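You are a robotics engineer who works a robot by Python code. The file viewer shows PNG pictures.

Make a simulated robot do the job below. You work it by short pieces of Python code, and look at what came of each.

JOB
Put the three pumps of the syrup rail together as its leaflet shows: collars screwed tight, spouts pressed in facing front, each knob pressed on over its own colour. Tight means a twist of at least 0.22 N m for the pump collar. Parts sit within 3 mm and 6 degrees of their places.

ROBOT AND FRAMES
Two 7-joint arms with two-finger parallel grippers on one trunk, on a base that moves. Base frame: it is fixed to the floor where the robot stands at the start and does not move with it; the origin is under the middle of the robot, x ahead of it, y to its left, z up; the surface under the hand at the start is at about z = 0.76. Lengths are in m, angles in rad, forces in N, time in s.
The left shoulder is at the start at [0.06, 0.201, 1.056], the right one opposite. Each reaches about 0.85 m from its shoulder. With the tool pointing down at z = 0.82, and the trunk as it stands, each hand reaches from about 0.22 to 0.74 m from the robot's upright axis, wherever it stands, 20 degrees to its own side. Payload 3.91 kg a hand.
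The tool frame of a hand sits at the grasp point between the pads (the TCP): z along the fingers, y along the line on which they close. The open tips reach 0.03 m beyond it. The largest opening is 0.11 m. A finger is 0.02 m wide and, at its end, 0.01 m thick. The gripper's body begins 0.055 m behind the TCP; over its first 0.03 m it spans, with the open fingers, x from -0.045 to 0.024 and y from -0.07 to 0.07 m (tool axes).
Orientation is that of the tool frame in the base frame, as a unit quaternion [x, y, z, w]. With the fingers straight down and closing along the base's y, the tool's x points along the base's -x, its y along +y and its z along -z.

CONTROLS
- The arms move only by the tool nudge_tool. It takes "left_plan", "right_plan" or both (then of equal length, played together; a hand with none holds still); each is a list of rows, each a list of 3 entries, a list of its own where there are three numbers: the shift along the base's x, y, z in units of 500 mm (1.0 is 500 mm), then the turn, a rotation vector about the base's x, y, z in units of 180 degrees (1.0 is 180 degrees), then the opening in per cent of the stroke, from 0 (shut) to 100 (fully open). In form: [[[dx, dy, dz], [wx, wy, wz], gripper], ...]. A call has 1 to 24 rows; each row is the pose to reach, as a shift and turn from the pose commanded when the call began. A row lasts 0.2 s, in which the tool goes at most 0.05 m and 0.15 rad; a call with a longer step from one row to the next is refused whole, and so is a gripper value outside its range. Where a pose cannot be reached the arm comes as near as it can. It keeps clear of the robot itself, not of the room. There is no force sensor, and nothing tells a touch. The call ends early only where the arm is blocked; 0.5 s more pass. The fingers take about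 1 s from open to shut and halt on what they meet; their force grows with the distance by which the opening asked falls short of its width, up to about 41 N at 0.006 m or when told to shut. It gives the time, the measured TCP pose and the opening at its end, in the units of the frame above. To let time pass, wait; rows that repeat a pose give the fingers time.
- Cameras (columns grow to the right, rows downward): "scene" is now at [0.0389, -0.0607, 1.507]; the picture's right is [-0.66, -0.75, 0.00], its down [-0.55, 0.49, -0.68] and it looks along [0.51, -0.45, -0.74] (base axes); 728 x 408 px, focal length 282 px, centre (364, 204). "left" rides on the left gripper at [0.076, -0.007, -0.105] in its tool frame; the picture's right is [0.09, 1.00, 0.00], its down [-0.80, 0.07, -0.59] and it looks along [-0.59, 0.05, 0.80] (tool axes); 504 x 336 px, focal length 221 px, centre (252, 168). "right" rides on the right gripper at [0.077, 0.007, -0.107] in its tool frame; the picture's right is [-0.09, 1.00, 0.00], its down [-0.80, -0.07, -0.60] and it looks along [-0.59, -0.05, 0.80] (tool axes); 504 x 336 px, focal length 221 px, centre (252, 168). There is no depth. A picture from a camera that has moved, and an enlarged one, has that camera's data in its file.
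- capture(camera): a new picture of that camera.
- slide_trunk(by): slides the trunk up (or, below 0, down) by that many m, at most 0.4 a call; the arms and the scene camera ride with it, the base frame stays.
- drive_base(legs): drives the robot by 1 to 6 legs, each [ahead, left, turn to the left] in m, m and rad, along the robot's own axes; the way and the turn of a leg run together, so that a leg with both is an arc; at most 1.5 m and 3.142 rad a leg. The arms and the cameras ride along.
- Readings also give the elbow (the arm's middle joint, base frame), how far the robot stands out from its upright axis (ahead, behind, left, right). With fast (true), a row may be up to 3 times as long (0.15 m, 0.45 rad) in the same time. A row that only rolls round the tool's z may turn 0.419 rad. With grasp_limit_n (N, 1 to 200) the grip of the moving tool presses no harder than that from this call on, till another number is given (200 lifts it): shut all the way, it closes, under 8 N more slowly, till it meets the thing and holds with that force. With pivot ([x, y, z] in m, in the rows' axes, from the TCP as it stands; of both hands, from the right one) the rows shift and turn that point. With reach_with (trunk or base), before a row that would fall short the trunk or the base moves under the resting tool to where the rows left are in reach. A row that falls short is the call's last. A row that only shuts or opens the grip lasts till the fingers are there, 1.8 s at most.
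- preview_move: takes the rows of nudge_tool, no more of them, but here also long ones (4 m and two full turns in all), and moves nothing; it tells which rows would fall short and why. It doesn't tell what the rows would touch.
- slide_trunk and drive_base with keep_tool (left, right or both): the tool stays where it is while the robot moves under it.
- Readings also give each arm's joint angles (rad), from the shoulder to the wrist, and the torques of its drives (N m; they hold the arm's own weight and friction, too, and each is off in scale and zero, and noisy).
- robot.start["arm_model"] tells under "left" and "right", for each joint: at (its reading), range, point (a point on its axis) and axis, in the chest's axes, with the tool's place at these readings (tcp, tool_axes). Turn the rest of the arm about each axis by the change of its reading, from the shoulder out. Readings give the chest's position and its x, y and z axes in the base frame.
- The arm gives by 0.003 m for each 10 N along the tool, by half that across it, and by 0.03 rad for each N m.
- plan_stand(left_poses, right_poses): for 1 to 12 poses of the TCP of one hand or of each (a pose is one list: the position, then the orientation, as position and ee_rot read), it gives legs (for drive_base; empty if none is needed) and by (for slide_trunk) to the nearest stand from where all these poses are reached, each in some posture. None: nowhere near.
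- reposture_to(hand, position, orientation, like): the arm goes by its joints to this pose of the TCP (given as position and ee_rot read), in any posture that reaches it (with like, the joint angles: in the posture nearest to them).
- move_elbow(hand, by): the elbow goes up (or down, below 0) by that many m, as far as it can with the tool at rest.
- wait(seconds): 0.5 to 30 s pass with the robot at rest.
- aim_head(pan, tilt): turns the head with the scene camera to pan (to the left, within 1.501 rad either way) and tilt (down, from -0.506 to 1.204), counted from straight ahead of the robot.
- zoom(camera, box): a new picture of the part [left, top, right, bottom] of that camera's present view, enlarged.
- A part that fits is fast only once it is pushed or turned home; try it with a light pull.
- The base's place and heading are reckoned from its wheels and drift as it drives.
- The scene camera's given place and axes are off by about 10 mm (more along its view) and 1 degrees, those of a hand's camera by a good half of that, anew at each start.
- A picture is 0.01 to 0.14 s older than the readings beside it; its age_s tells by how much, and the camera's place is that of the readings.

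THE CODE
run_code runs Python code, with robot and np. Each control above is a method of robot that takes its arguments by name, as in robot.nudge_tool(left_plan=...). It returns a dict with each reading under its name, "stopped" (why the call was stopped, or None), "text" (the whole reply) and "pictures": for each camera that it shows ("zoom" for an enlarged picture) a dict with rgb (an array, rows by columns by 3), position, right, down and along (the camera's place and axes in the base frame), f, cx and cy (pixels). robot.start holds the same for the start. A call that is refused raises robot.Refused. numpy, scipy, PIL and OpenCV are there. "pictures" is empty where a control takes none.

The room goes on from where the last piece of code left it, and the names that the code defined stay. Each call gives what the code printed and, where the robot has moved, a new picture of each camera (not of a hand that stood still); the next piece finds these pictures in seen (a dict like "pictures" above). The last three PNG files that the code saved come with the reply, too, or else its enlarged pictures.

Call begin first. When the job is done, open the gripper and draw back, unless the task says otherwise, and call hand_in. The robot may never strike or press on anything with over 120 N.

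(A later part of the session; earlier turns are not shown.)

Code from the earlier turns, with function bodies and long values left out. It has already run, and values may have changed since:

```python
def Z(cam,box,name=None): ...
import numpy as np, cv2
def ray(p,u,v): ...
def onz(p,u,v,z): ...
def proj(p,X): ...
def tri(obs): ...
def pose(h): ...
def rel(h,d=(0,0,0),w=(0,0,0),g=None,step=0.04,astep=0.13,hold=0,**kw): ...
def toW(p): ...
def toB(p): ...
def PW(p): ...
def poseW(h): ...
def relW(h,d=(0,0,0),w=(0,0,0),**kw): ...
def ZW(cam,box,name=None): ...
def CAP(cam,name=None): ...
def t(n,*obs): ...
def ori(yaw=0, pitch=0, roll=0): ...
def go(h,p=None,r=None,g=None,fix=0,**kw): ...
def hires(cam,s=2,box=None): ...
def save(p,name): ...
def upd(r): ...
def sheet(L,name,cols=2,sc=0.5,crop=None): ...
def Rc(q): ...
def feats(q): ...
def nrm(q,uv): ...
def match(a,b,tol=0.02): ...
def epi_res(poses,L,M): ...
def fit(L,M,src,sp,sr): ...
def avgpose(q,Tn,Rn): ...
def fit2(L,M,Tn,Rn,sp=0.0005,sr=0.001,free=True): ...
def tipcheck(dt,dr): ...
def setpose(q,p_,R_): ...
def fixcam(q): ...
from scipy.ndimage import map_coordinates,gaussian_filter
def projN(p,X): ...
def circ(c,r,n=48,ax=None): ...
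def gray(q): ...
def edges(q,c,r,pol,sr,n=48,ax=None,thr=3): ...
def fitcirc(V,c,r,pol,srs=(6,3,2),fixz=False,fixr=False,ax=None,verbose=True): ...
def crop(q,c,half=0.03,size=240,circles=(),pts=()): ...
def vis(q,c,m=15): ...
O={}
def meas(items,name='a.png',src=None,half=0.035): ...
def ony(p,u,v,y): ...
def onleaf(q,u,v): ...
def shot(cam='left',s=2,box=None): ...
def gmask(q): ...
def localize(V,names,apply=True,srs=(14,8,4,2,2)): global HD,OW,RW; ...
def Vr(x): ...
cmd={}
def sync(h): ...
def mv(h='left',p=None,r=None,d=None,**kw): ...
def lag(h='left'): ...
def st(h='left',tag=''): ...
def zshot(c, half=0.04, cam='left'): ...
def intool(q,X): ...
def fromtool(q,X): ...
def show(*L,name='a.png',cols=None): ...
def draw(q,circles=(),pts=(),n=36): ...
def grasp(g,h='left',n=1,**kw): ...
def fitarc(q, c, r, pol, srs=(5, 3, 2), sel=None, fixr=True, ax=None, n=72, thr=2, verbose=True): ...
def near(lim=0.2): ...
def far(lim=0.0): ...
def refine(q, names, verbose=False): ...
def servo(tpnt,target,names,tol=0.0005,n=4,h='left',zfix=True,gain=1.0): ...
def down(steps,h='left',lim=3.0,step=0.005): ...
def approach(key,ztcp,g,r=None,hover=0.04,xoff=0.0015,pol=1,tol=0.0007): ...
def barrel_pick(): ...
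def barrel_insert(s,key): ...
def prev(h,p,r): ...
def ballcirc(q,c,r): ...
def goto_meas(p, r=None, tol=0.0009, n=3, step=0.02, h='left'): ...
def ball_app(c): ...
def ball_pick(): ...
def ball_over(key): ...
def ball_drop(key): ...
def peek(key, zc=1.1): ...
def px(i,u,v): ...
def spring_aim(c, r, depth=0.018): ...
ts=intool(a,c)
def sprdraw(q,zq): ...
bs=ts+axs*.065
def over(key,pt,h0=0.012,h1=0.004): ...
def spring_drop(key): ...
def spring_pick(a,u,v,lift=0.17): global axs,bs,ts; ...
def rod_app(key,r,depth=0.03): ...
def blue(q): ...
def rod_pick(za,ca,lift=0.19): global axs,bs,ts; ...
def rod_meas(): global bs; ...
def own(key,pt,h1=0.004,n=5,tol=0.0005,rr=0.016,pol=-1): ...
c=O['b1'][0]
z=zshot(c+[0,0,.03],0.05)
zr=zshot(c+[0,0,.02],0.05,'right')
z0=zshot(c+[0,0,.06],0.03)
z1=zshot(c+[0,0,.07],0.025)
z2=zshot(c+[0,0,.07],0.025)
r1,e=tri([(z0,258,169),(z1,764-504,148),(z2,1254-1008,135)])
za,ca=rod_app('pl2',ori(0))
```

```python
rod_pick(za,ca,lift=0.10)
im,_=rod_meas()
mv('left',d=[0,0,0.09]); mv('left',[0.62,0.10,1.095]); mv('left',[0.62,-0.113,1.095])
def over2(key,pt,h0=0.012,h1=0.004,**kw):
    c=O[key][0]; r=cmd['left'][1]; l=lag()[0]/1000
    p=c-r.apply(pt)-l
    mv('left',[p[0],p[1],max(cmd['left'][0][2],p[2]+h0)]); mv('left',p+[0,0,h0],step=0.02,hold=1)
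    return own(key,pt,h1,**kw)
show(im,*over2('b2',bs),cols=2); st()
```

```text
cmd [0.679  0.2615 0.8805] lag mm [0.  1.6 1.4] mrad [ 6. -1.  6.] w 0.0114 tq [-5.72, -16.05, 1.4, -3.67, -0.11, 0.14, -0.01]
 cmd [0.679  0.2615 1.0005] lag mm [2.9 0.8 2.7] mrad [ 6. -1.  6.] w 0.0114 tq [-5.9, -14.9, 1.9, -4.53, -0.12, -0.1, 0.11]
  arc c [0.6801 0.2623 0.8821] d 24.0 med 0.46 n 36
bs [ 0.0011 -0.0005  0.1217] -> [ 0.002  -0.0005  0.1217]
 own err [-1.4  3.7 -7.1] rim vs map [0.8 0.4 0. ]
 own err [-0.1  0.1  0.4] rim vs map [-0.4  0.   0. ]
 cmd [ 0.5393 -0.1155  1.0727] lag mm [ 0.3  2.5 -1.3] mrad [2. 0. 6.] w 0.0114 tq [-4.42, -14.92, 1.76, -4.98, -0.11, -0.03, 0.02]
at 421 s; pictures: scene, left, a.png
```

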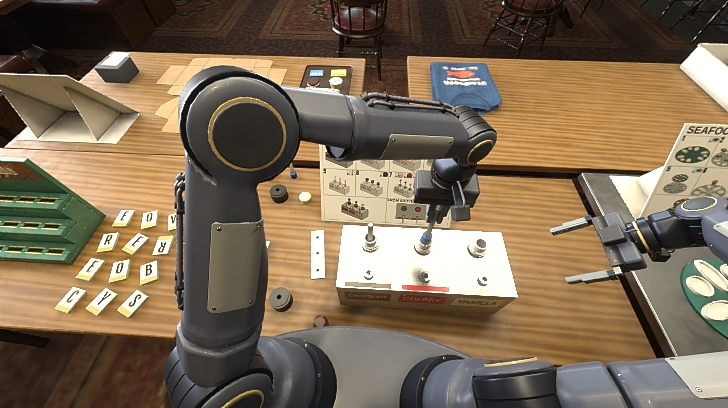

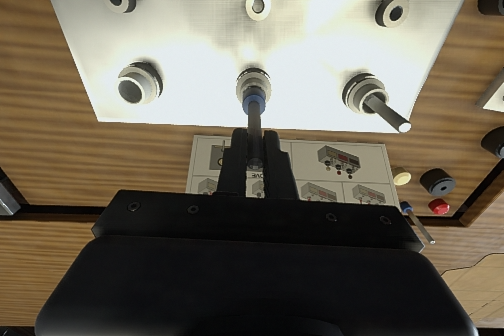

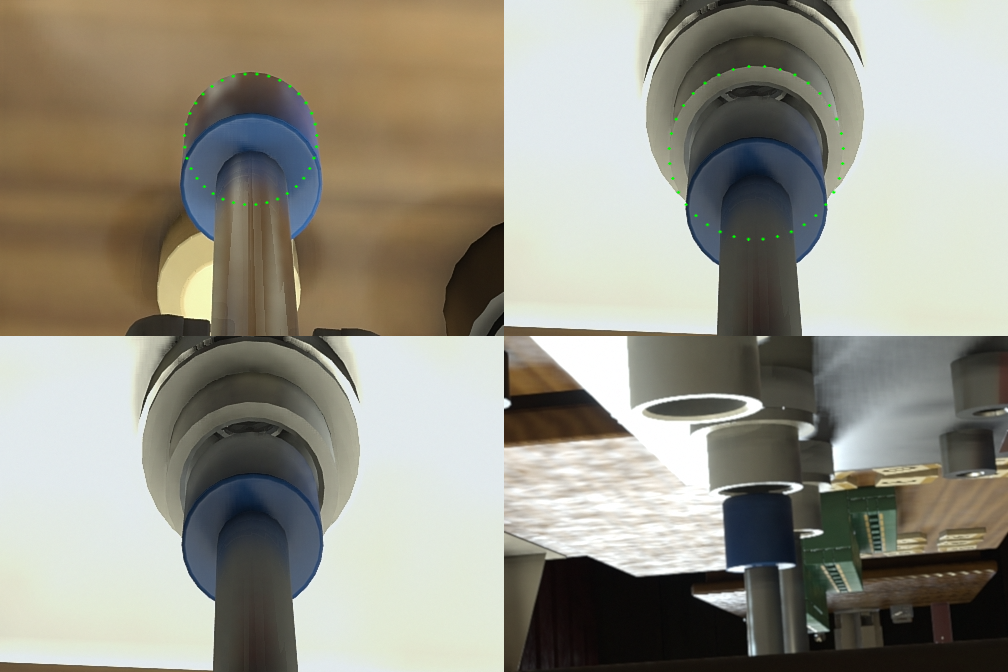

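```python
def rod_insert(key):
    c=O[key][0]
    if not down([0.007,0.008,0.02,0.02,0.005],lim=3.2): return
    grasp(30); upd(robot.wait(seconds=0.6))
    z0=zshot(c+[0,0,.06],0.03); mv('left',d=[0,0,0.06],step=0.02); z1=zshot(c+[0,0,.06],0.025)
    show(*[draw(q,[(np.r_[c[:2],1.0085],.0049)]) for q in (z0,z1)],name='b.png')
rod_insert('b2')
mv('left',d=[0.05,0,0.02]); mv('left',[0.62,0.30,1.08])
c=O['pl3'][0]
for pit in (0,8,14,20):
    print(pit); prev('left',[c[0]-0.003,c[1],0.881],ori(0,pit)); prev('left',[c[0]-0.003,c[1],0.97],ori(0,pit))
```

```text
cmd [ 0.5393 -0.1155  1.0657] lag mm [ 0.8  1.4 -1. ] mrad [2. 0. 6.] w 0.0114 tq [-4.66, -14.01, 1.68, -5.29, -0.12, 0.06, 0.0]
 cmd [ 0.5393 -0.1155  1.0577] lag mm [ 1.1  2.1 -0. ] mrad [ 5. -3.  6.] w 0.0114 tq [-4.6, -14.71, 2.13, -4.57, 0.13, -0.15, 0.04]
 cmd [ 0.5393 -0.1155  1.0377] lag mm [0.7 3.8 0.6] mrad [-0.  2.  7.] w 0.0114 tq [-4.3, -14.6, 1.81, -4.6, -0.07, 0.01, 0.03]
 cmd [ 0.5393 -0.1155  1.0177] lag mm [2.3 1.  0.9] mrad [2. 0. 7.] w 0.0114 tq [-4.74, -14.78, 1.76, -4.89, -0.12, -0.05, 0.03]
 cmd [ 0.5393 -0.1155  1.0127] lag mm [ 1.9  2.5 -1.2] mrad [1. 2. 7.] w 0.0114 tq [-4.62, -15.32, 1.76, -4.91, -0.17, -0.09, 0.05]
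0
[np.float64(0.857862090987795), np.float64(0.3336231267105453), 0.881] left hand would fall short: row 1 (row 1: joint 4 at its end (1 is at the shoulder); short by 0.021 m and 0.0 rad; no clear posture reaches the last pose from here; it does with the base 0.1 m ahead and 0.0 to the left; it does with the tool turned by [0.175, -0.489, 0.0] rad about the base axes; with reach_with the robot looks for a place from which the rows are in reach)
[np.float64(0.857862090987795), np.float64(0.3336231267105453), 0.97] left hand would fall short: row 1 (row 1: joint 4 at its end (1 is at the shoulder); short by 0.023 m and 0.0 rad; no clear posture reaches the last pose from here; it does with the base 0.1 m ahead and 0.0 to the left; it does with the tool turned by [0.175, -0.489, 0.0] rad about the base axes; with reach_with the robot looks for a place from which the rows are in reach)
8
[np.float64(0.857862090987795), np.float64(0.3336231267105453), 0.881] every row is in reach
[np.float64(0.857862090987795), np.float64(0.3336231267105453), 0.97] every row is in reach
14
[np.float64(0.857862090987795), np.float64(0.3336231267105453), 0.881] every row is in reach
[np.float64(0.857862090987795), np.float64(0.3336231267105453), 0.97] every row is in reach
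20
[np.float64(0.857862090987795), np.float64(0.3336231267105453), 0.881] every row is in reach
[np.float64(0.857862090987795), np.float64(0.3336231267105453), 0.97] every row is in reach
at 432 s; pictures: scene, left, b.png
```

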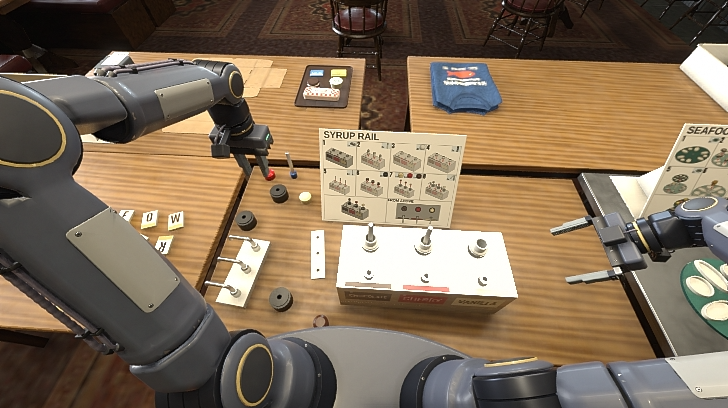

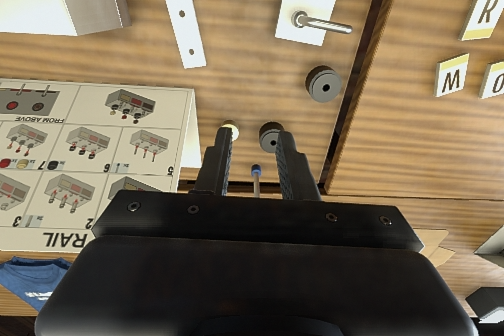

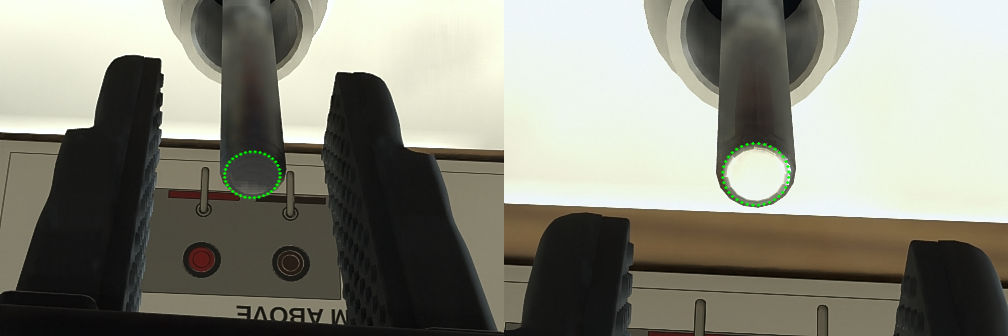

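```python
mv('left',[0.76,0.335,1.0],ori(0,14)); mv('left',d=[0.03,0,-0.03])
za,ca=rod_app('pl3',ori(0,14))
```

```text
goto err [-0.3  0.4  0.3]
c [0.8615 0.3346 0.8812] d 9.8 mm med 0.64 n [39]
 goto err [-1.   0.5  0.1]
 cmd [0.8574 0.3317 0.8806] lag mm [2.7 4.  0.3] mrad [-1.  4.  6.] w 0.0333 tq [-7.45, -21.46, 0.97, -5.14, -0.07, -0.36, 0.04]
c [0.8623 0.334  0.8812] d 9.8 mm med 0.62 n [43]
[-0.002  -0.0006  0.0003]
at 438 s; pictures: scene, left, a.png
```

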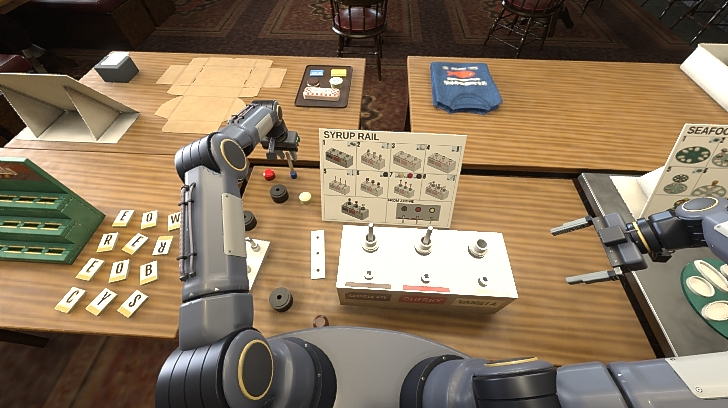

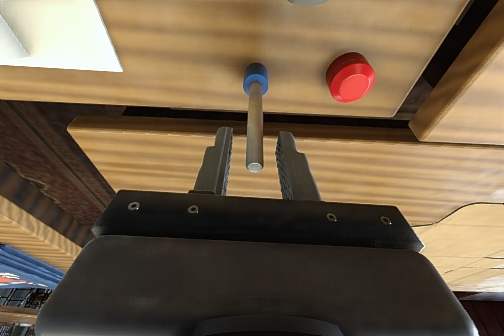

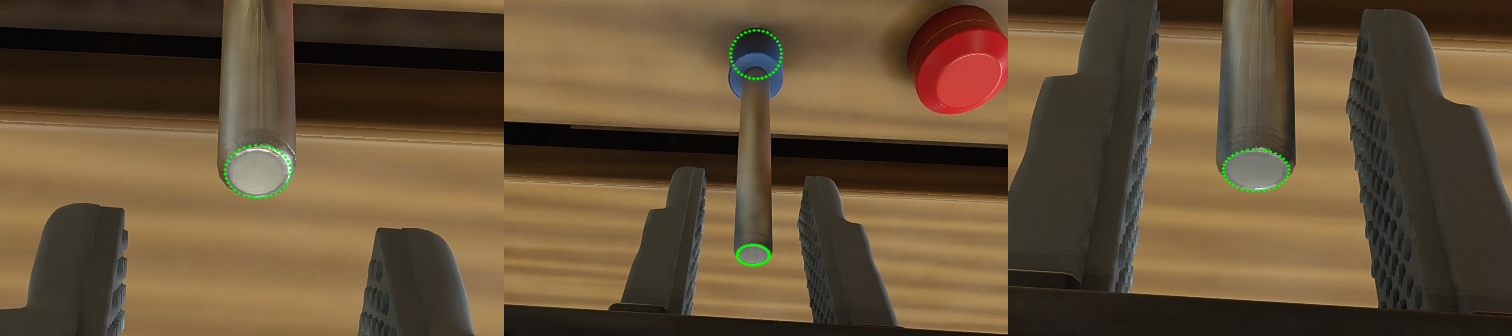

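```python
rod_pick(za,ca,lift=0.07)
mv('left',[0.72,0.32,1.03])
im,_=rod_meas()
mv('left',[0.62,0.22,1.095]); mv('left',[0.62,-0.248,1.095])
show(im,*over2('b3',bs),cols=2); st()
```

```text
cmd [0.8574 0.3317 0.8806] lag mm [2.4 3.3 0.4] mrad [-3.  3.  6.] w 0.0112 tq [-7.8, -21.12, 0.88, -5.58, -0.07, -0.22, 0.01]
 cmd [0.8574 0.3317 0.9706] lag mm [ 1.4  1.4 -0.7] mrad [-3.  3.  6.] w 0.0112 tq [-7.55, -20.67, 1.02, -5.97, -0.03, -0.23, 0.0]
  arc c [0.7232 0.3231 0.9099] d 24.1 med 0.56 n 36
bs [ 0.0269 -0.0005  0.118 ] -> [ 0.0287 -0.0005  0.1175]
 own err [ 1.8  2.6 -4.8] rim vs map [ 0.9 -0.2  0. ]
 own err [-0.4 -0.6 -1. ] rim vs map [0.9 0.1 0. ]
 own err [-0.3 -0.4 -1.1] rim vs map [0.8 0.1 0. ]
 own err [-0.4 -0.1 -1. ] rim vs map [ 0.8 -0.   0. ]
 cmd [ 0.5438 -0.2508  1.0727] lag mm [1.8 2.3 0.3] mrad [-0.  2.  8.] w 0.0112 tq [-4.54, -17.33, 1.13, -5.82, -0.36, -0.02, 0.02]
at 453 s; pictures: scene, left, a.png
```

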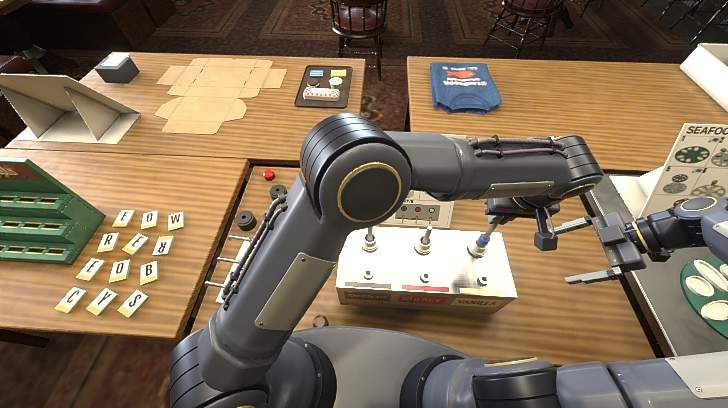

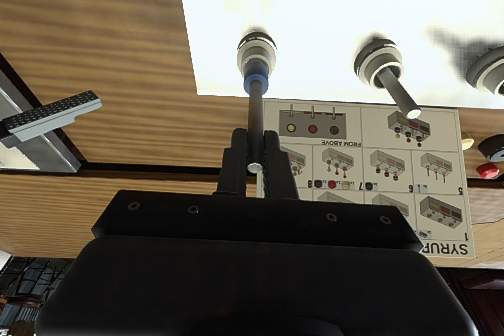

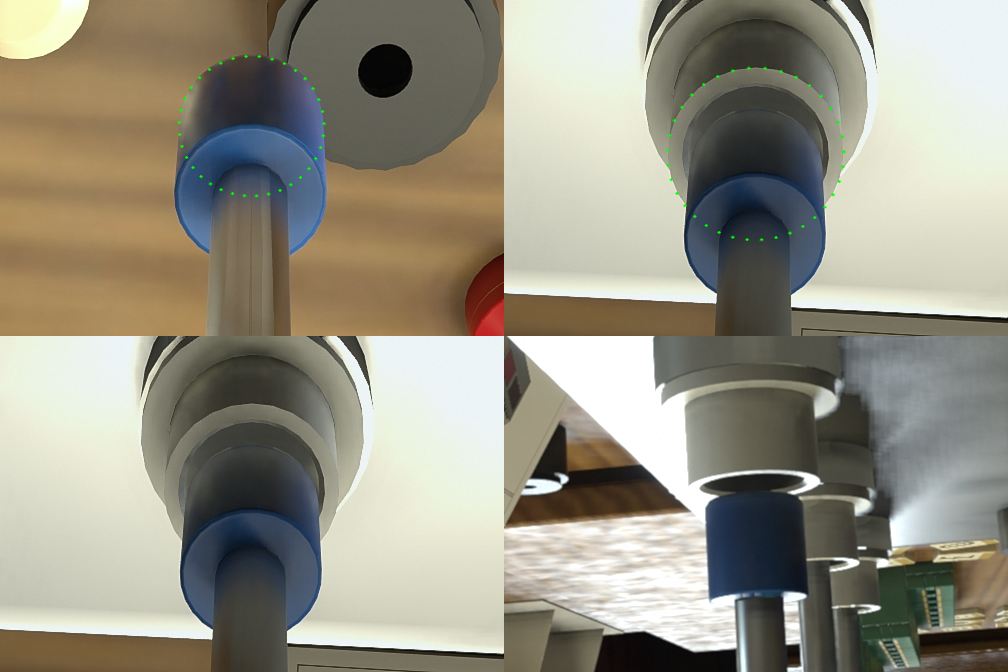

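```python
rod_insert('b3')
mv('left',d=[0,0,0.02]); V=[]
for p_,r_ in (([0.56,-0.18,1.12],ori(0)),([0.60,-0.05,1.14],ori(0)),([0.54,0.05,1.10],ori(-50))):
    mv('left',p_,r_,hold=1); V.append(shot())
for i in (1,2,3):
    c=np.r_[O['b%d'%i][0][:2],1.0085]
    O['r%d'%i]=fitcirc([q for q in V if vis(q,c)],c,0.0047,-1,(6,3,2))
sheet([crop(q,O[k][0],0.015,200,[O[k]]) for q in V for k in ('r1','r2','r3') if vis(q,O[k][0])],'a.png',8,1)
```

```text
cmd [ 0.5438 -0.2508  1.0657] lag mm [ 0.6  1.4 -0.1] mrad [-2.  1.  4.] w 0.0112 tq [-4.34, -17.44, 1.13, -5.79, -0.36, -0.23, 0.08]
 cmd [ 0.5438 -0.2508  1.0577] lag mm [2.  1.7 0.2] mrad [-0.  2.  6.] w 0.0112 tq [-4.6, -17.79, 1.1, -6.0, -0.36, -0.19, 0.05]
 cmd [ 0.5438 -0.2508  1.0377] lag mm [ 1.4  3.1 -0.2] mrad [1. 4. 6.] w 0.0112 tq [-4.44, -18.55, 1.01, -5.47, -0.42, -0.14, 0.07]
 cmd [ 0.5438 -0.2508  1.0177] lag mm [ 1.3  2.3 -0.4] mrad [-0.  2.  6.] w 0.0112 tq [-4.54, -17.56, 1.19, -5.42, -0.33, -0.19, 0.09]
 cmd [ 0.5438 -0.2508  1.0127] lag mm [-0.6  2.8  0.6] mrad [-0.  2.  6.] w 0.0112 tq [-4.31, -18.56, 0.97, -5.07, -0.39, -0.17, 0.08]
c [0.5334 0.0205 1.0094] d 8.8 mm med 0.33 n [32, 48, 20]
c [ 0.5386 -0.1134  1.0076] d 9.3 mm med 0.53 n [46, 37]
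c [ 0.5432 -0.2484  1.0068] d 9.1 mm med 0.29 n [47, 18]
at 465 s; pictures: scene, left, b.png, a.png
```

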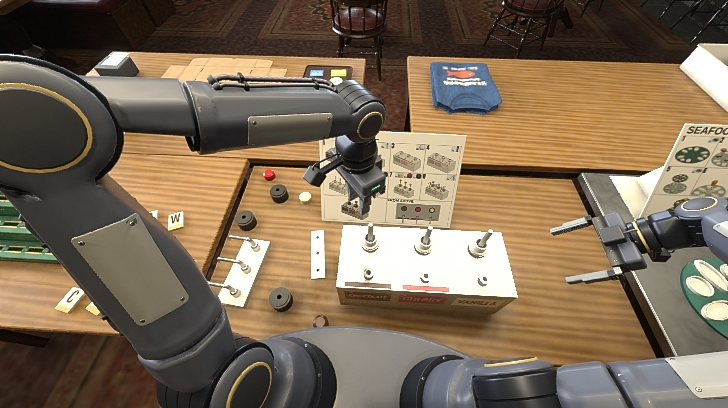

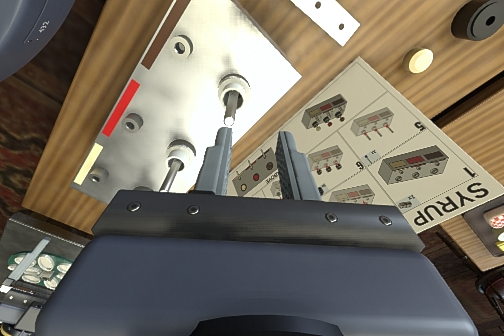

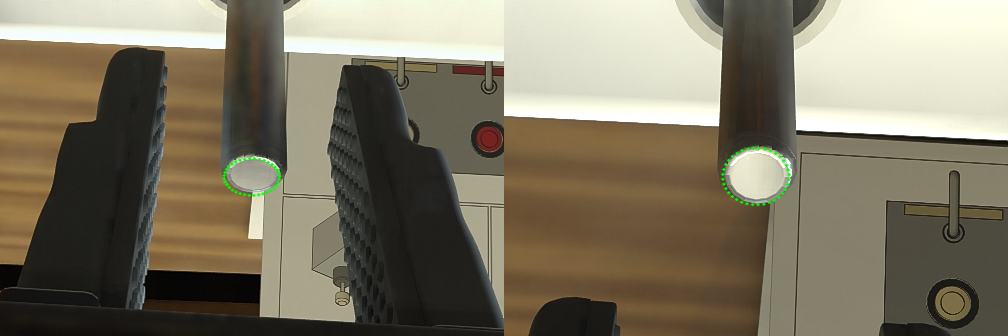

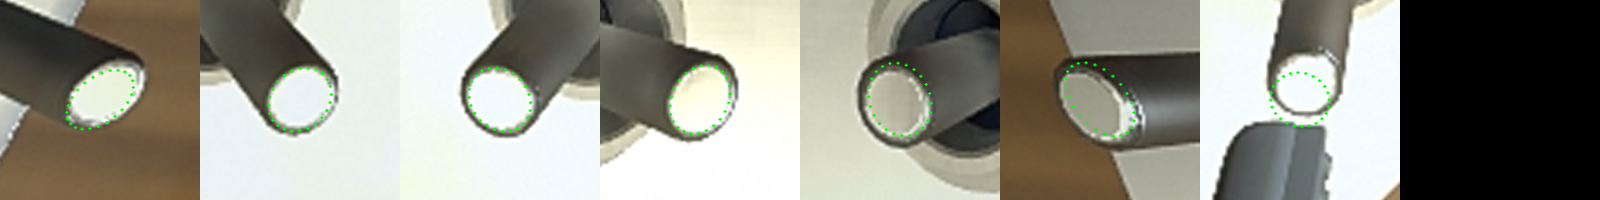

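```python
mv('left',[0.54,0.28,1.08],ori(0)); SV=[]
for p_,r_ in (([0.50,0.36,1.0],ori(0,0)),([0.46,0.38,0.98],ori(0,20)),([0.48,0.33,1.0],ori(75,10)),([0.52,0.38,1.0],ori(-100,0))):
    mv('left',p_,r_,hold=1); SV.append(shot('left',2,[0,0,504,336]))
for i,q in enumerate(SV[:3]): save(q['rgb'][:420],'abc'[i]+'.png')
```

```text
at 478 s; pictures: scene, left, a.png, b.png, c.png
```

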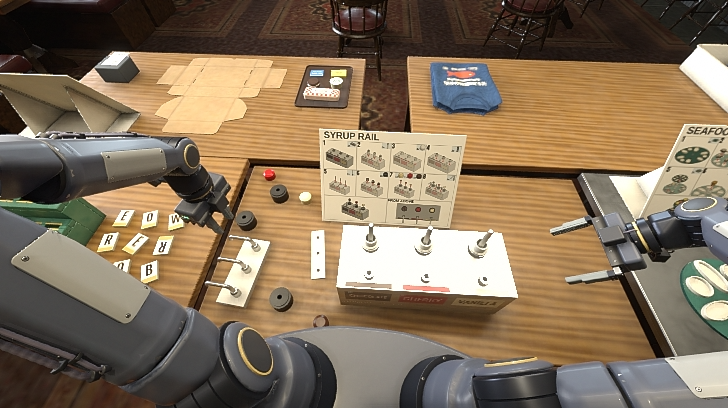

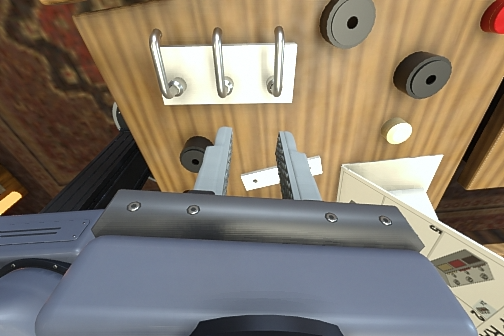

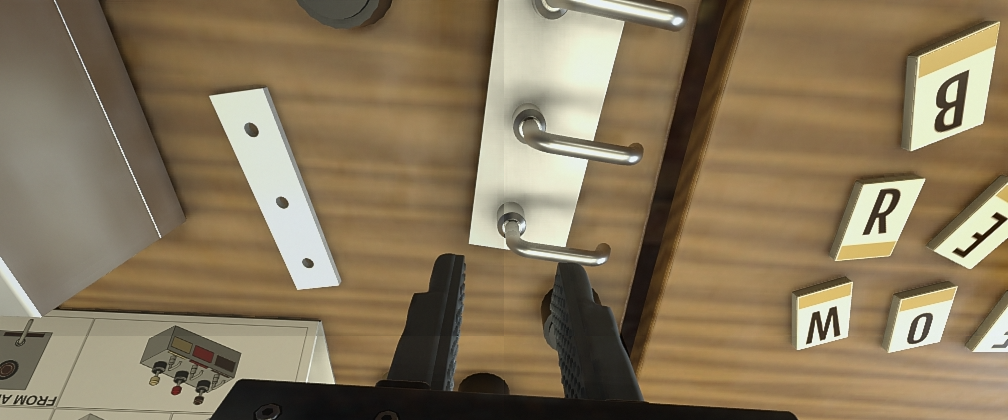

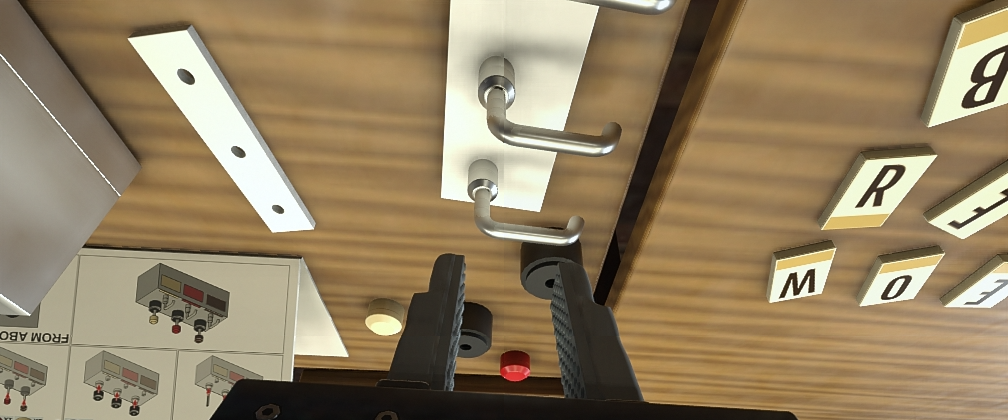

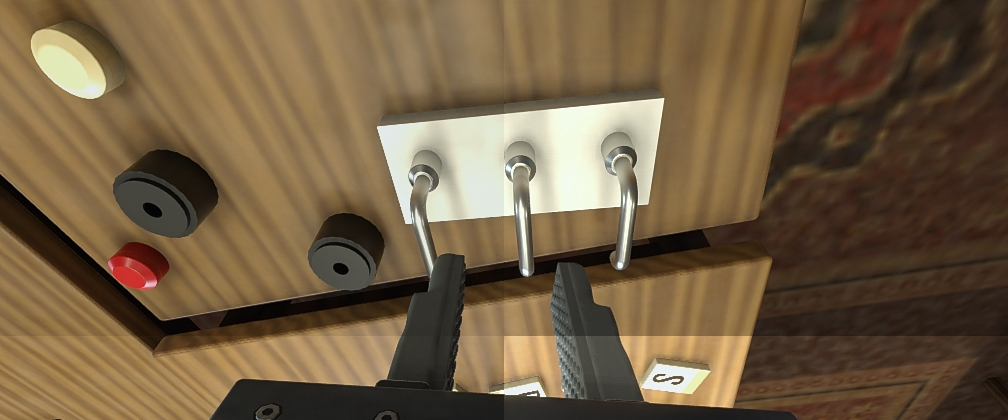

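```python
hm,e=tri([(SV[0],528,124),(SV[1],497,93),(SV[2],520,169)]);print(hm,e)
hf,e=tri([(SV[0],512,223),(SV[1],483,189),(SV[2],423,178)]);print(hf,e)
hn=onz(SV[2],621,160,hm[2]);print(hn)
print('bend',tri([(SV[0],536,139),(SV[1],499,130),(SV[2],521,192)]))
print('front bend',tri([(SV[0],634,157),(SV[1],605,147),(SV[2],527,270)]))
print('rack',tri([(SV[0],470,243),(SV[1],442,197),(SV[2],378,127)]),tri([(SV[1],540,212),(SV[2],406,223)]))
save(SV[3]['rgb'][:420],'a.png')
```

```text
[0.4784 0.3736 0.8015] [1.7, 0.9, 1.0]
[0.5479 0.3691 0.8001] [1.7, 0.3, 1.4]
[0.4096 0.379  0.8015]
bend (array([0.4798, 0.3759, 0.8334]), [1.2, 2.0, 1.7])
front bend (array([0.4837, 0.4362, 0.8368]), [1.0, 0.7, 0.5])
rack (array([0.5749, 0.337 , 0.7797]), [0.5, 0.3, 0.3]) (array([0.5817, 0.4151, 0.7799]), [0.5, 0.5])
at 478 s; pictures: a.png
```

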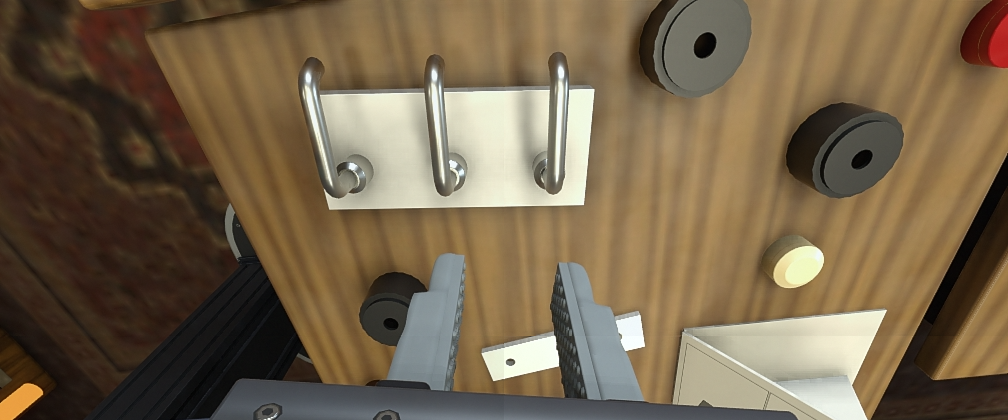

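```python
O['colB']=(np.r_[O['colB'][0][:2],0.8002],0.0063); O['colA']=(np.r_[O['colA'][0][:2],0.8002],0.0063); O['colC']=(np.r_[O['colC'][0][:2],0.8002],0.0063)
mv('left',[0.64,0.42,0.98],ori(-90),g=72)
qq,cc,q0=approach('colB',0.8115,72,ori(-90),xoff=0.0003); st()
show(q0,draw(qq,[cc]))
```

```text
c [0.6447 0.436  0.8002] d 12.6 mm med 0.36 n [22]
 err [-0.1 -1.5 -1. ]
c [0.6447 0.4362 0.8002] d 12.6 mm med 0.50 n [23]
 err [-1.1 -0.3 -2.4]
c [0.644  0.4375 0.8002] d 12.6 mm med 0.49 n [25]
 err [-0.1  1.5  3. ]
c [0.6443 0.4375 0.8002] d 12.6 mm med 0.26 n [23]
 err [ 0.4 -0.1  0.1]
 cmd [0.6444 0.4349 0.8111] lag mm [ 0.4  2.6 -0.1] mrad [-3. -1.  4.] w 0.0789 tq [-5.41, -18.35, 1.9, -3.01, -0.07, 0.04, 0.02]
at 483 s; pictures: scene, left, a.png
```

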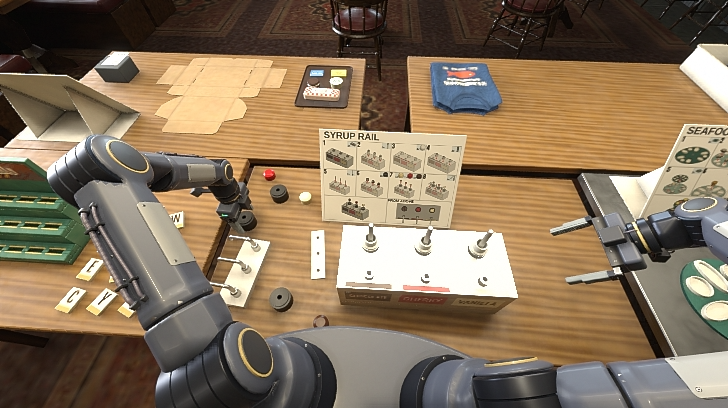

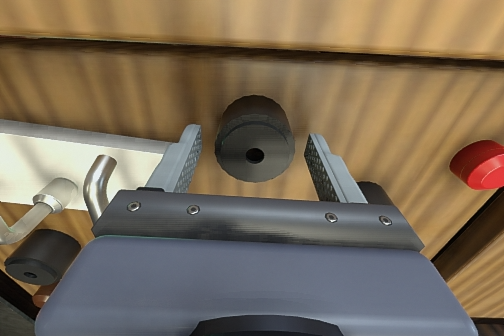

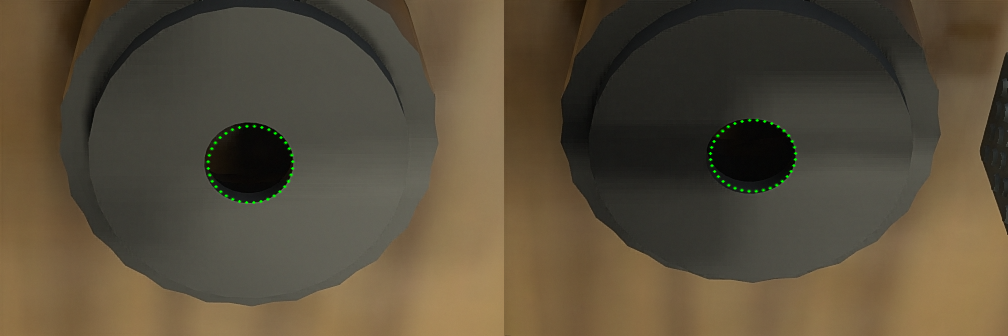

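```python
def logim(q):
    o=dict(q); o['g']=gaussian_filter(60*np.log(q['rgb'].astype(float).mean(2)+8),1.0); return o
def collar_meas(zt):
    p,r=poseW('left'); c=p+r.apply([0.0003,-0.0006,zt]); z=zshot(c,0.034)
    c=fromtool(z,[0.0003,-0.0006,zt])
    h=fitarc(logim(z),c,0.0066,1,(8,5,3),fixr=False); 
    o=fitarc(logim(z),h[0],0.024,0,(5,3),near(0.3),fixr=False)
    print(intool(z,h[0]),intool(z,o[0])); return intool(z,h[0]),draw(z,[h,o])
def collar_pick(qq,cc):
    zt=intool(qq,cc[0])[2]
    grasp(56); grasp(0,grasp_limit_n=7); grasp(0,grasp_limit_n=30); st()
    mv('left',d=[0,0,0.02],step=0.008); mv('left',d=[0,0,0.12],hold=1)
    return collar_meas(zt)
ht,im=collar_pick(qq,cc); show(im)
```

```text
cmd [0.6444 0.4349 0.8111] lag mm [-0.3  2.4 -0.5] mrad [0. 0. 4.] w 0.0551 tq [-5.79, -18.57, 1.91, -3.2, -0.12, -0.03, 0.06]
  arc c [0.6421 0.434  0.9396] d 13.2 med 0.03 n 48
  arc c [0.6422 0.434  0.9396] d 48.0 med 0.23 n 23
[-0.0007 -0.0005  0.0112] [-0.0006 -0.0004  0.0112]
at 489 s; pictures: scene, left, a.png
```

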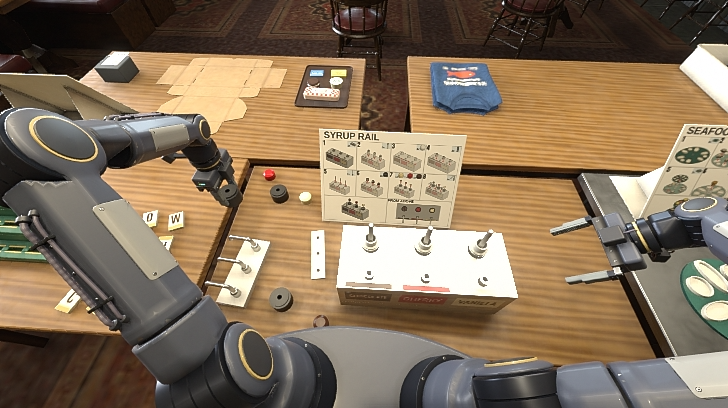

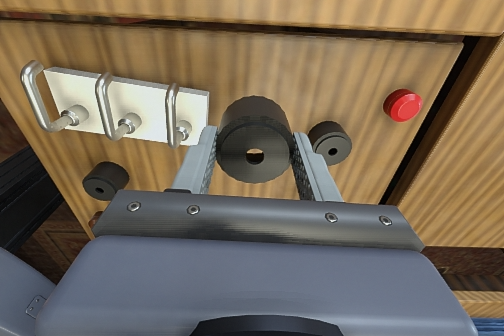

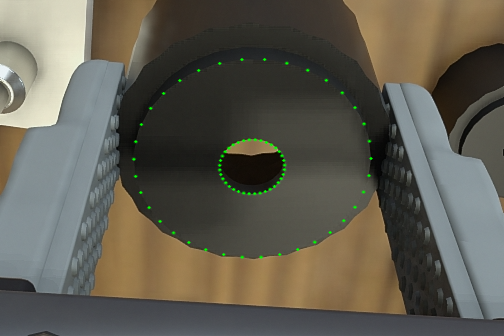

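```python
mv('right',[0.47,-0.44,1.045],ori(82,42))
mv('left',[0.58,0.30,1.12],ori(-45)); 
def rod_offset(i,pt):
    c=O['b%d'%i][0]; r=cmd['left'][1]
    mv('left',np.r_[c[:2]+[-0.004,-0.002],1.16],hold=1)
    z=zshot(np.r_[c[:2],0.985],0.035)
    b=fitarc(z,c,0.016,-1,(9,5,3),near(0.25)); t=fitarc(z,np.r_[b[0][:2],1.0085],0.0046,-1,(9,5,3),fixr=False)
    print('rod minus barrel mm',(t[0]-b[0])[:2]*1000)
    return t[0]-b[0],draw(z,[b,t]),z
mv('left',[0.54,0.10,1.16],ori(0))
ro,im,z=rod_offset(1,ht); show(im,z)
```

```text
arc c [0.5325 0.0213 0.9454] d 32.0 med 0.08 n 29
  arc c [0.5322 0.0216 1.0085] d 9.1 med 0.57 n 57
rod minus barrel mm [-0.3353  0.3697]
at 496 s; pictures: scene, right, left, a.png
```

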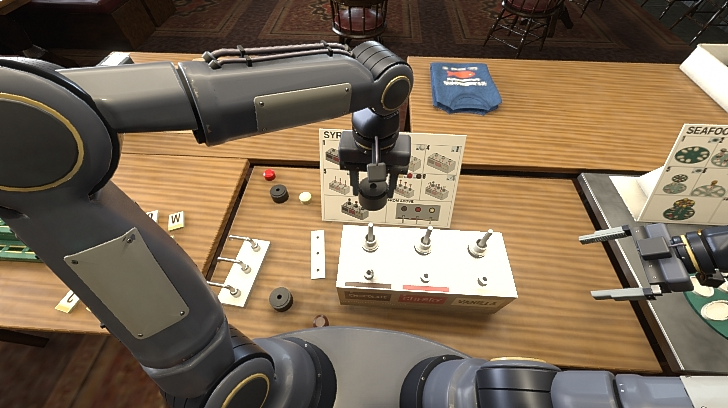

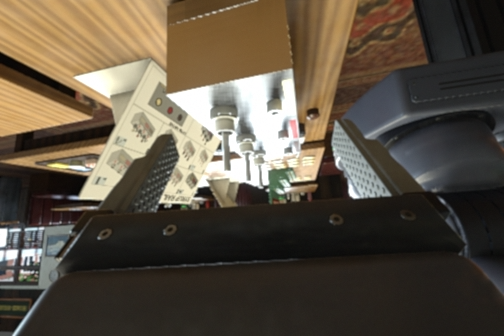

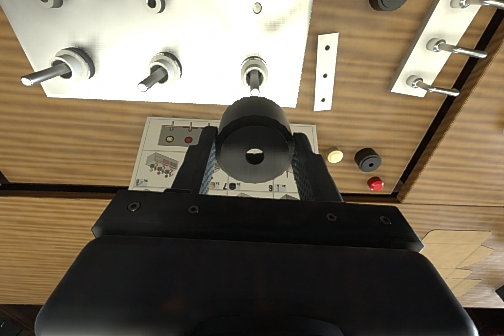

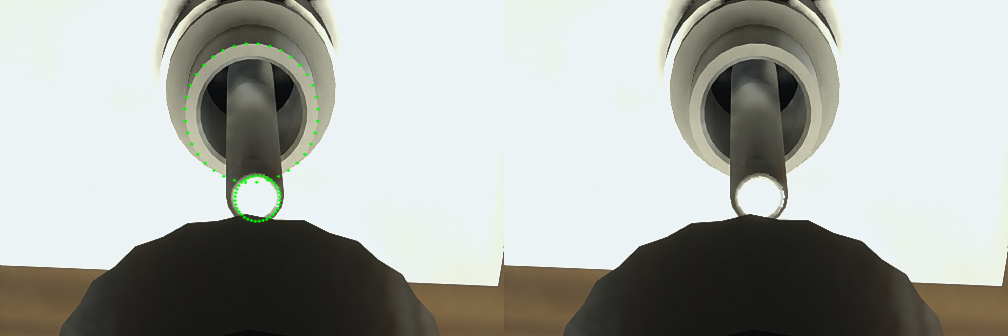

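```python
def own2(key,pt,off,n=4,tol=0.0005):
    c=O[key][0]
    for i in range(n):
        z=zshot(c+[0,0,-.004],0.03); b=fitarc(z,c,0.016,-1,(9,5,3),near(0.35),verbose=False)
        e=b[0]+off-fromtool(z,pt); print(' own err',np.round(e*1000,1),'rim vs map',np.round((b[0]-c)*1000,1))
        if np.linalg.norm(e[:2])<tol or i==n-1: break
        if abs(e[2])<0.0015: e[2]=0
        mv('left',d=e*0.85,hold=1)
    return draw(z,[b])
def collar_over(i,ro):
    c=O['b%d'%i][0]; l=lag()[0]/1000
    mv('left',np.r_[c[:2],1.06]-cmd['left'][1].apply(ht)-l,step=0.025,hold=1)
    im=own2('b%d'%i,ht,np.r_[ro[:2],1.054-c[2]])
    zr=zshot(np.r_[c[:2],1.0],0.045,'right')
    p,r=poseW('left'); mv('left',d=[0,0,-0.037],step=0.008,hold=1); st()
    p,r=poseW('left'); z=zshot(p+r.apply(ht),0.018)
    h=fromtool(z,ht); print('hole',h)
    return im,zr,draw(z,[(h,.0066),(np.r_[h[:2],1.0085],.0046)]),z
show(*collar_over(1,ro),cols=2)
```

```text
own err [-0.7  0.9 -5.4] rim vs map [0.5 0.7 0. ]
 own err [-0.5 -0.2 -1.5] rim vs map [1.  1.2 0. ]
 own err [-0.9 -0.1 -0.3] rim vs map [0.6 1.2 0. ]
 own err [0.1 0.2 0.1] rim vs map [-0.9  1.1  0. ]
 cmd [0.5298 0.0206 1.0276] lag mm [2.7 2.5 0.2] mrad [ 2. -1.  6.] w 0.0551 tq [-4.01, -11.32, 1.94, -4.48, -0.08, 0.03, 0.0]
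hole [0.5332 0.0229 1.0168]
at 500 s; pictures: scene, left, a.png
```

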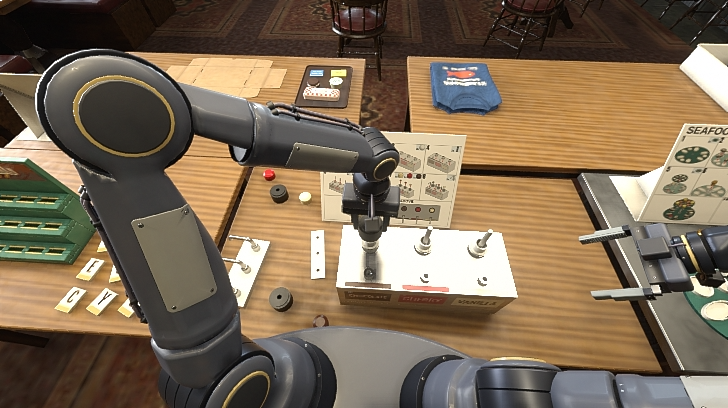

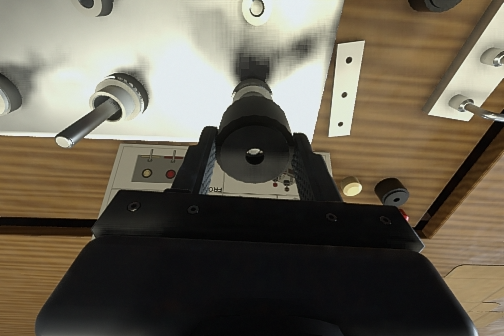

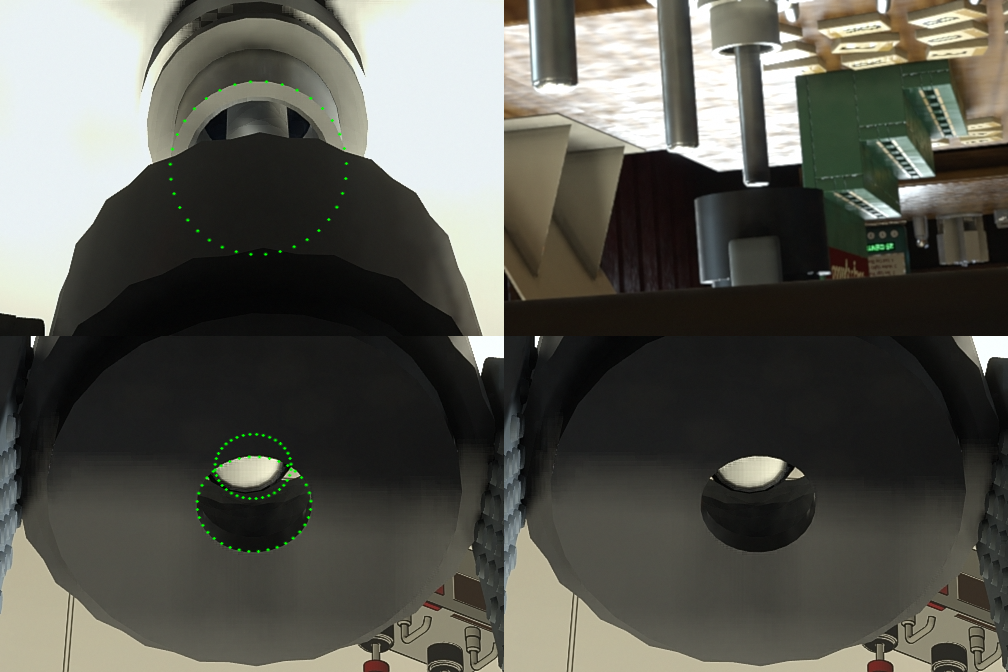

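```python
mv('left',d=[-0.001,-0.0005,-0.002],hold=1)
def holeshot():
    p,r=poseW('left'); z=zshot(p+r.apply(ht),0.018); h=fromtool(z,ht); print('hole',h); return draw(z,[(np.r_[h[:2],1.0085],.0046)])
a=holeshot(); down([0.004],step=0.002); b=holeshot(); down([0.004],step=0.002); c_=holeshot(); show(a,b,c_)
```

```text
hole [0.5315 0.0227 1.0149]
 cmd [0.5288 0.0201 1.0216] lag mm [ 2.7  3.5 -0.2] mrad [ 2. -1.  4.] w 0.0551 tq [-4.56, -11.47, 1.77, -3.92, -0.13, -0.08, 0.07]
hole [0.5321 0.0231 1.0099]
 cmd [0.5288 0.0201 1.0176] lag mm [1.2 2.7 0.3] mrad [ 2. -1.  4.] w 0.0551 tq [-4.12, -11.17, 1.89, -4.37, -0.07, 0.02, 0.01]
hole [0.5307 0.0228 1.0062]
at 503 s; pictures: scene, left, a.png
```

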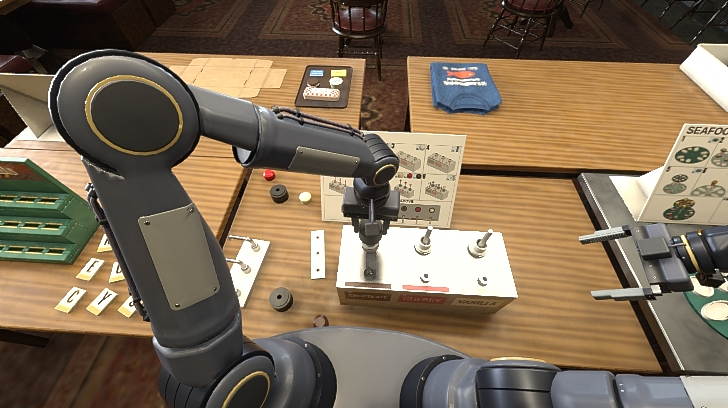

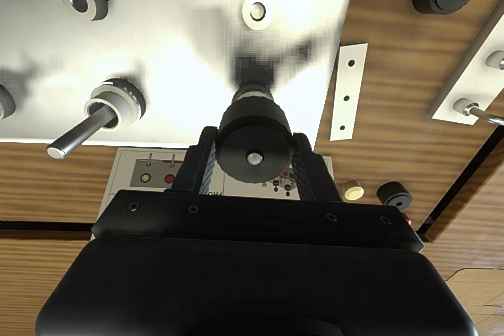

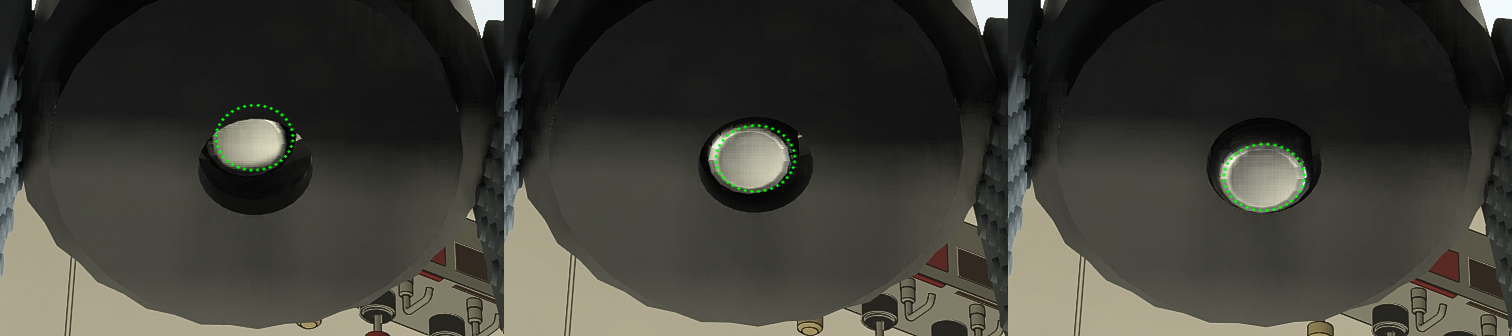

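```python
mv('left',d=[0.0005,-0.0008,0])
ok=down([0.015,0.015,0.008,0.003,0.003,0.003],lim=2.5)
s=O['s1'][0]
def sideshot(s,half=0.04): return zshot(s+[0,0,.015],half,'right')
z=zshot(s+[0,0,.03],0.05); print(fromtool(z,ht)); show(z,sideshot(s))
```

```text
cmd [0.5293 0.0193 1.0026] lag mm [0.8 2.7 0.5] mrad [2. 0. 4.] w 0.0551 tq [-4.52, -12.26, 1.84, -3.7, -0.15, -0.09, 0.06]
 cmd [0.5293 0.0193 0.9876] lag mm [2.  3.3 1.5] mrad [ 2. -1.  4.] w 0.0546 tq [-4.39, -12.42, 1.92, -3.31, -0.18, -0.09, 0.04]
 cmd [0.5293 0.0193 0.9796] lag mm [ 0.1  1.3 -0. ] mrad [ 2. -1.  4.] w 0.0546 tq [-4.19, -11.59, 1.97, -3.8, 0.01, -0.06, 0.0]
 cmd [0.5293 0.0193 0.9766] lag mm [0.4 3.3 0.5] mrad [ 2. -1.  4.] w 0.0546 tq [-4.94, -12.1, 1.7, -3.31, -0.14, -0.09, 0.08]
 cmd [0.5293 0.0193 0.9736] lag mm [0.3 2.9 0.8] mrad [ 3. -3.  6.] w 0.0546 tq [-4.68, -10.62, 1.42, -2.76, -0.1, -0.24, 0.07]
 cmd [0.5293 0.0193 0.9706] lag mm [0.2 2.7 3.7] mrad [ 6. -7.  7.] w 0.0546 tq [-4.11, -8.62, 0.83, -2.24, -0.06, -0.39, 0.06]
resistance
[0.5304 0.0208 0.9633]
at 507 s; pictures: scene, left, a.png
```

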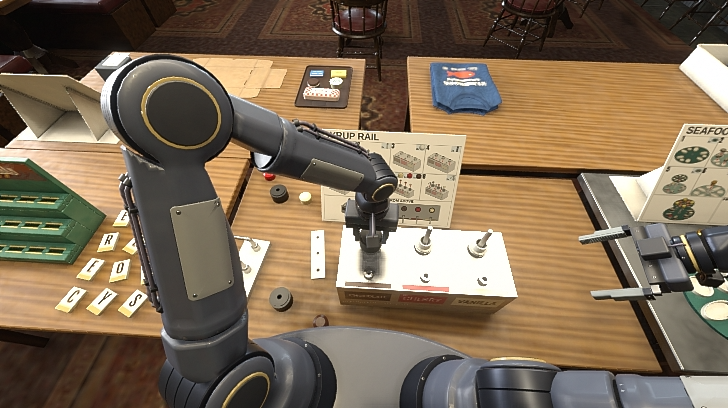

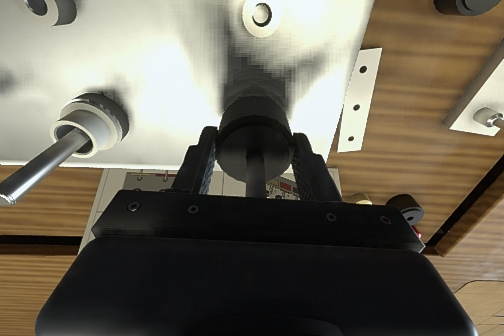

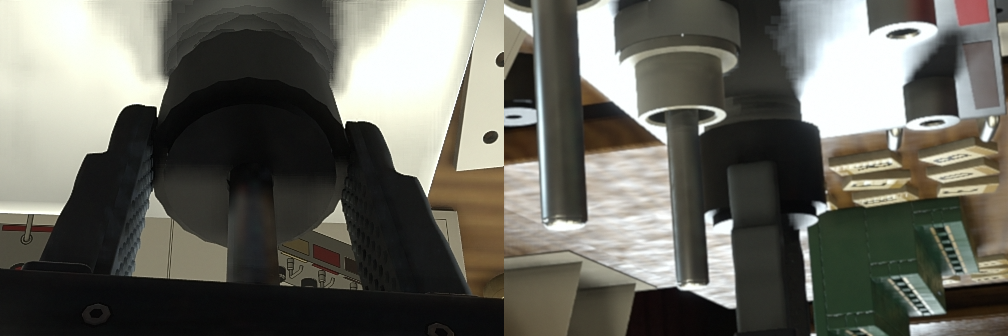

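```python
def holepos(names=('t1','t2','t3')):
    q=shot(); q=refine(q,list(names)); return fromtool(q,ht),q
mv('left',d=[0,0,0.007],step=0.003,hold=1); print(holepos()[0],s); st()
for i in range(3):
    h,q=holepos(); e=s-h; e[2]=0; print(np.round(e*1000,1))
    if np.linalg.norm(e)<0.0006: break
    mv('left',d=e*0.8,hold=1)
st()
ok=down([0.003,0.003,0.003],lim=2.5); print(holepos()[0])
z=zshot(s+[0,0,.03],0.05); show(z,sideshot(s))
```

```text
[0.5305 0.0213 0.9667] [0.5327 0.0218 0.9219]
 cmd [0.5293 0.0193 0.9776] lag mm [0.2 2.4 0.8] mrad [ 0. -2.  4.] w 0.0546 tq [-5.15, -11.41, 2.07, -3.76, -0.03, 0.1, 0.09]
[2.2 0.5 0. ]
[0.3 0.4 0. ]
 cmd [0.531  0.0197 0.9776] lag mm [0.4 2.4 0.2] mrad [ 0. -2.  4.] w 0.0546 tq [-4.52, -11.69, 1.96, -3.73, -0.05, 0.02, 0.04]
 cmd [0.531  0.0197 0.9746] lag mm [ 0.2  4.1 -0.8] mrad [ 0. -2.  4.] w 0.0546 tq [-4.39, -12.64, 1.78, -3.37, -0.13, -0.08, -0.01]
 cmd [0.531  0.0197 0.9716] lag mm [0.5 1.7 1.1] mrad [ 3. -3.  6.] w 0.0546 tq [-4.61, -11.97, 2.63, -3.13, 0.29, -0.21, -0.04]
 cmd [0.531  0.0197 0.9686] lag mm [0.5 1.7 4.1] mrad [ 2. -1.  6.] w 0.0546 tq [-4.27, -9.48, 1.56, -2.34, 0.12, -0.29, 0.03]
resistance
[0.5329 0.0208 0.961 ]
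at 511 s; pictures: scene, a.png
```

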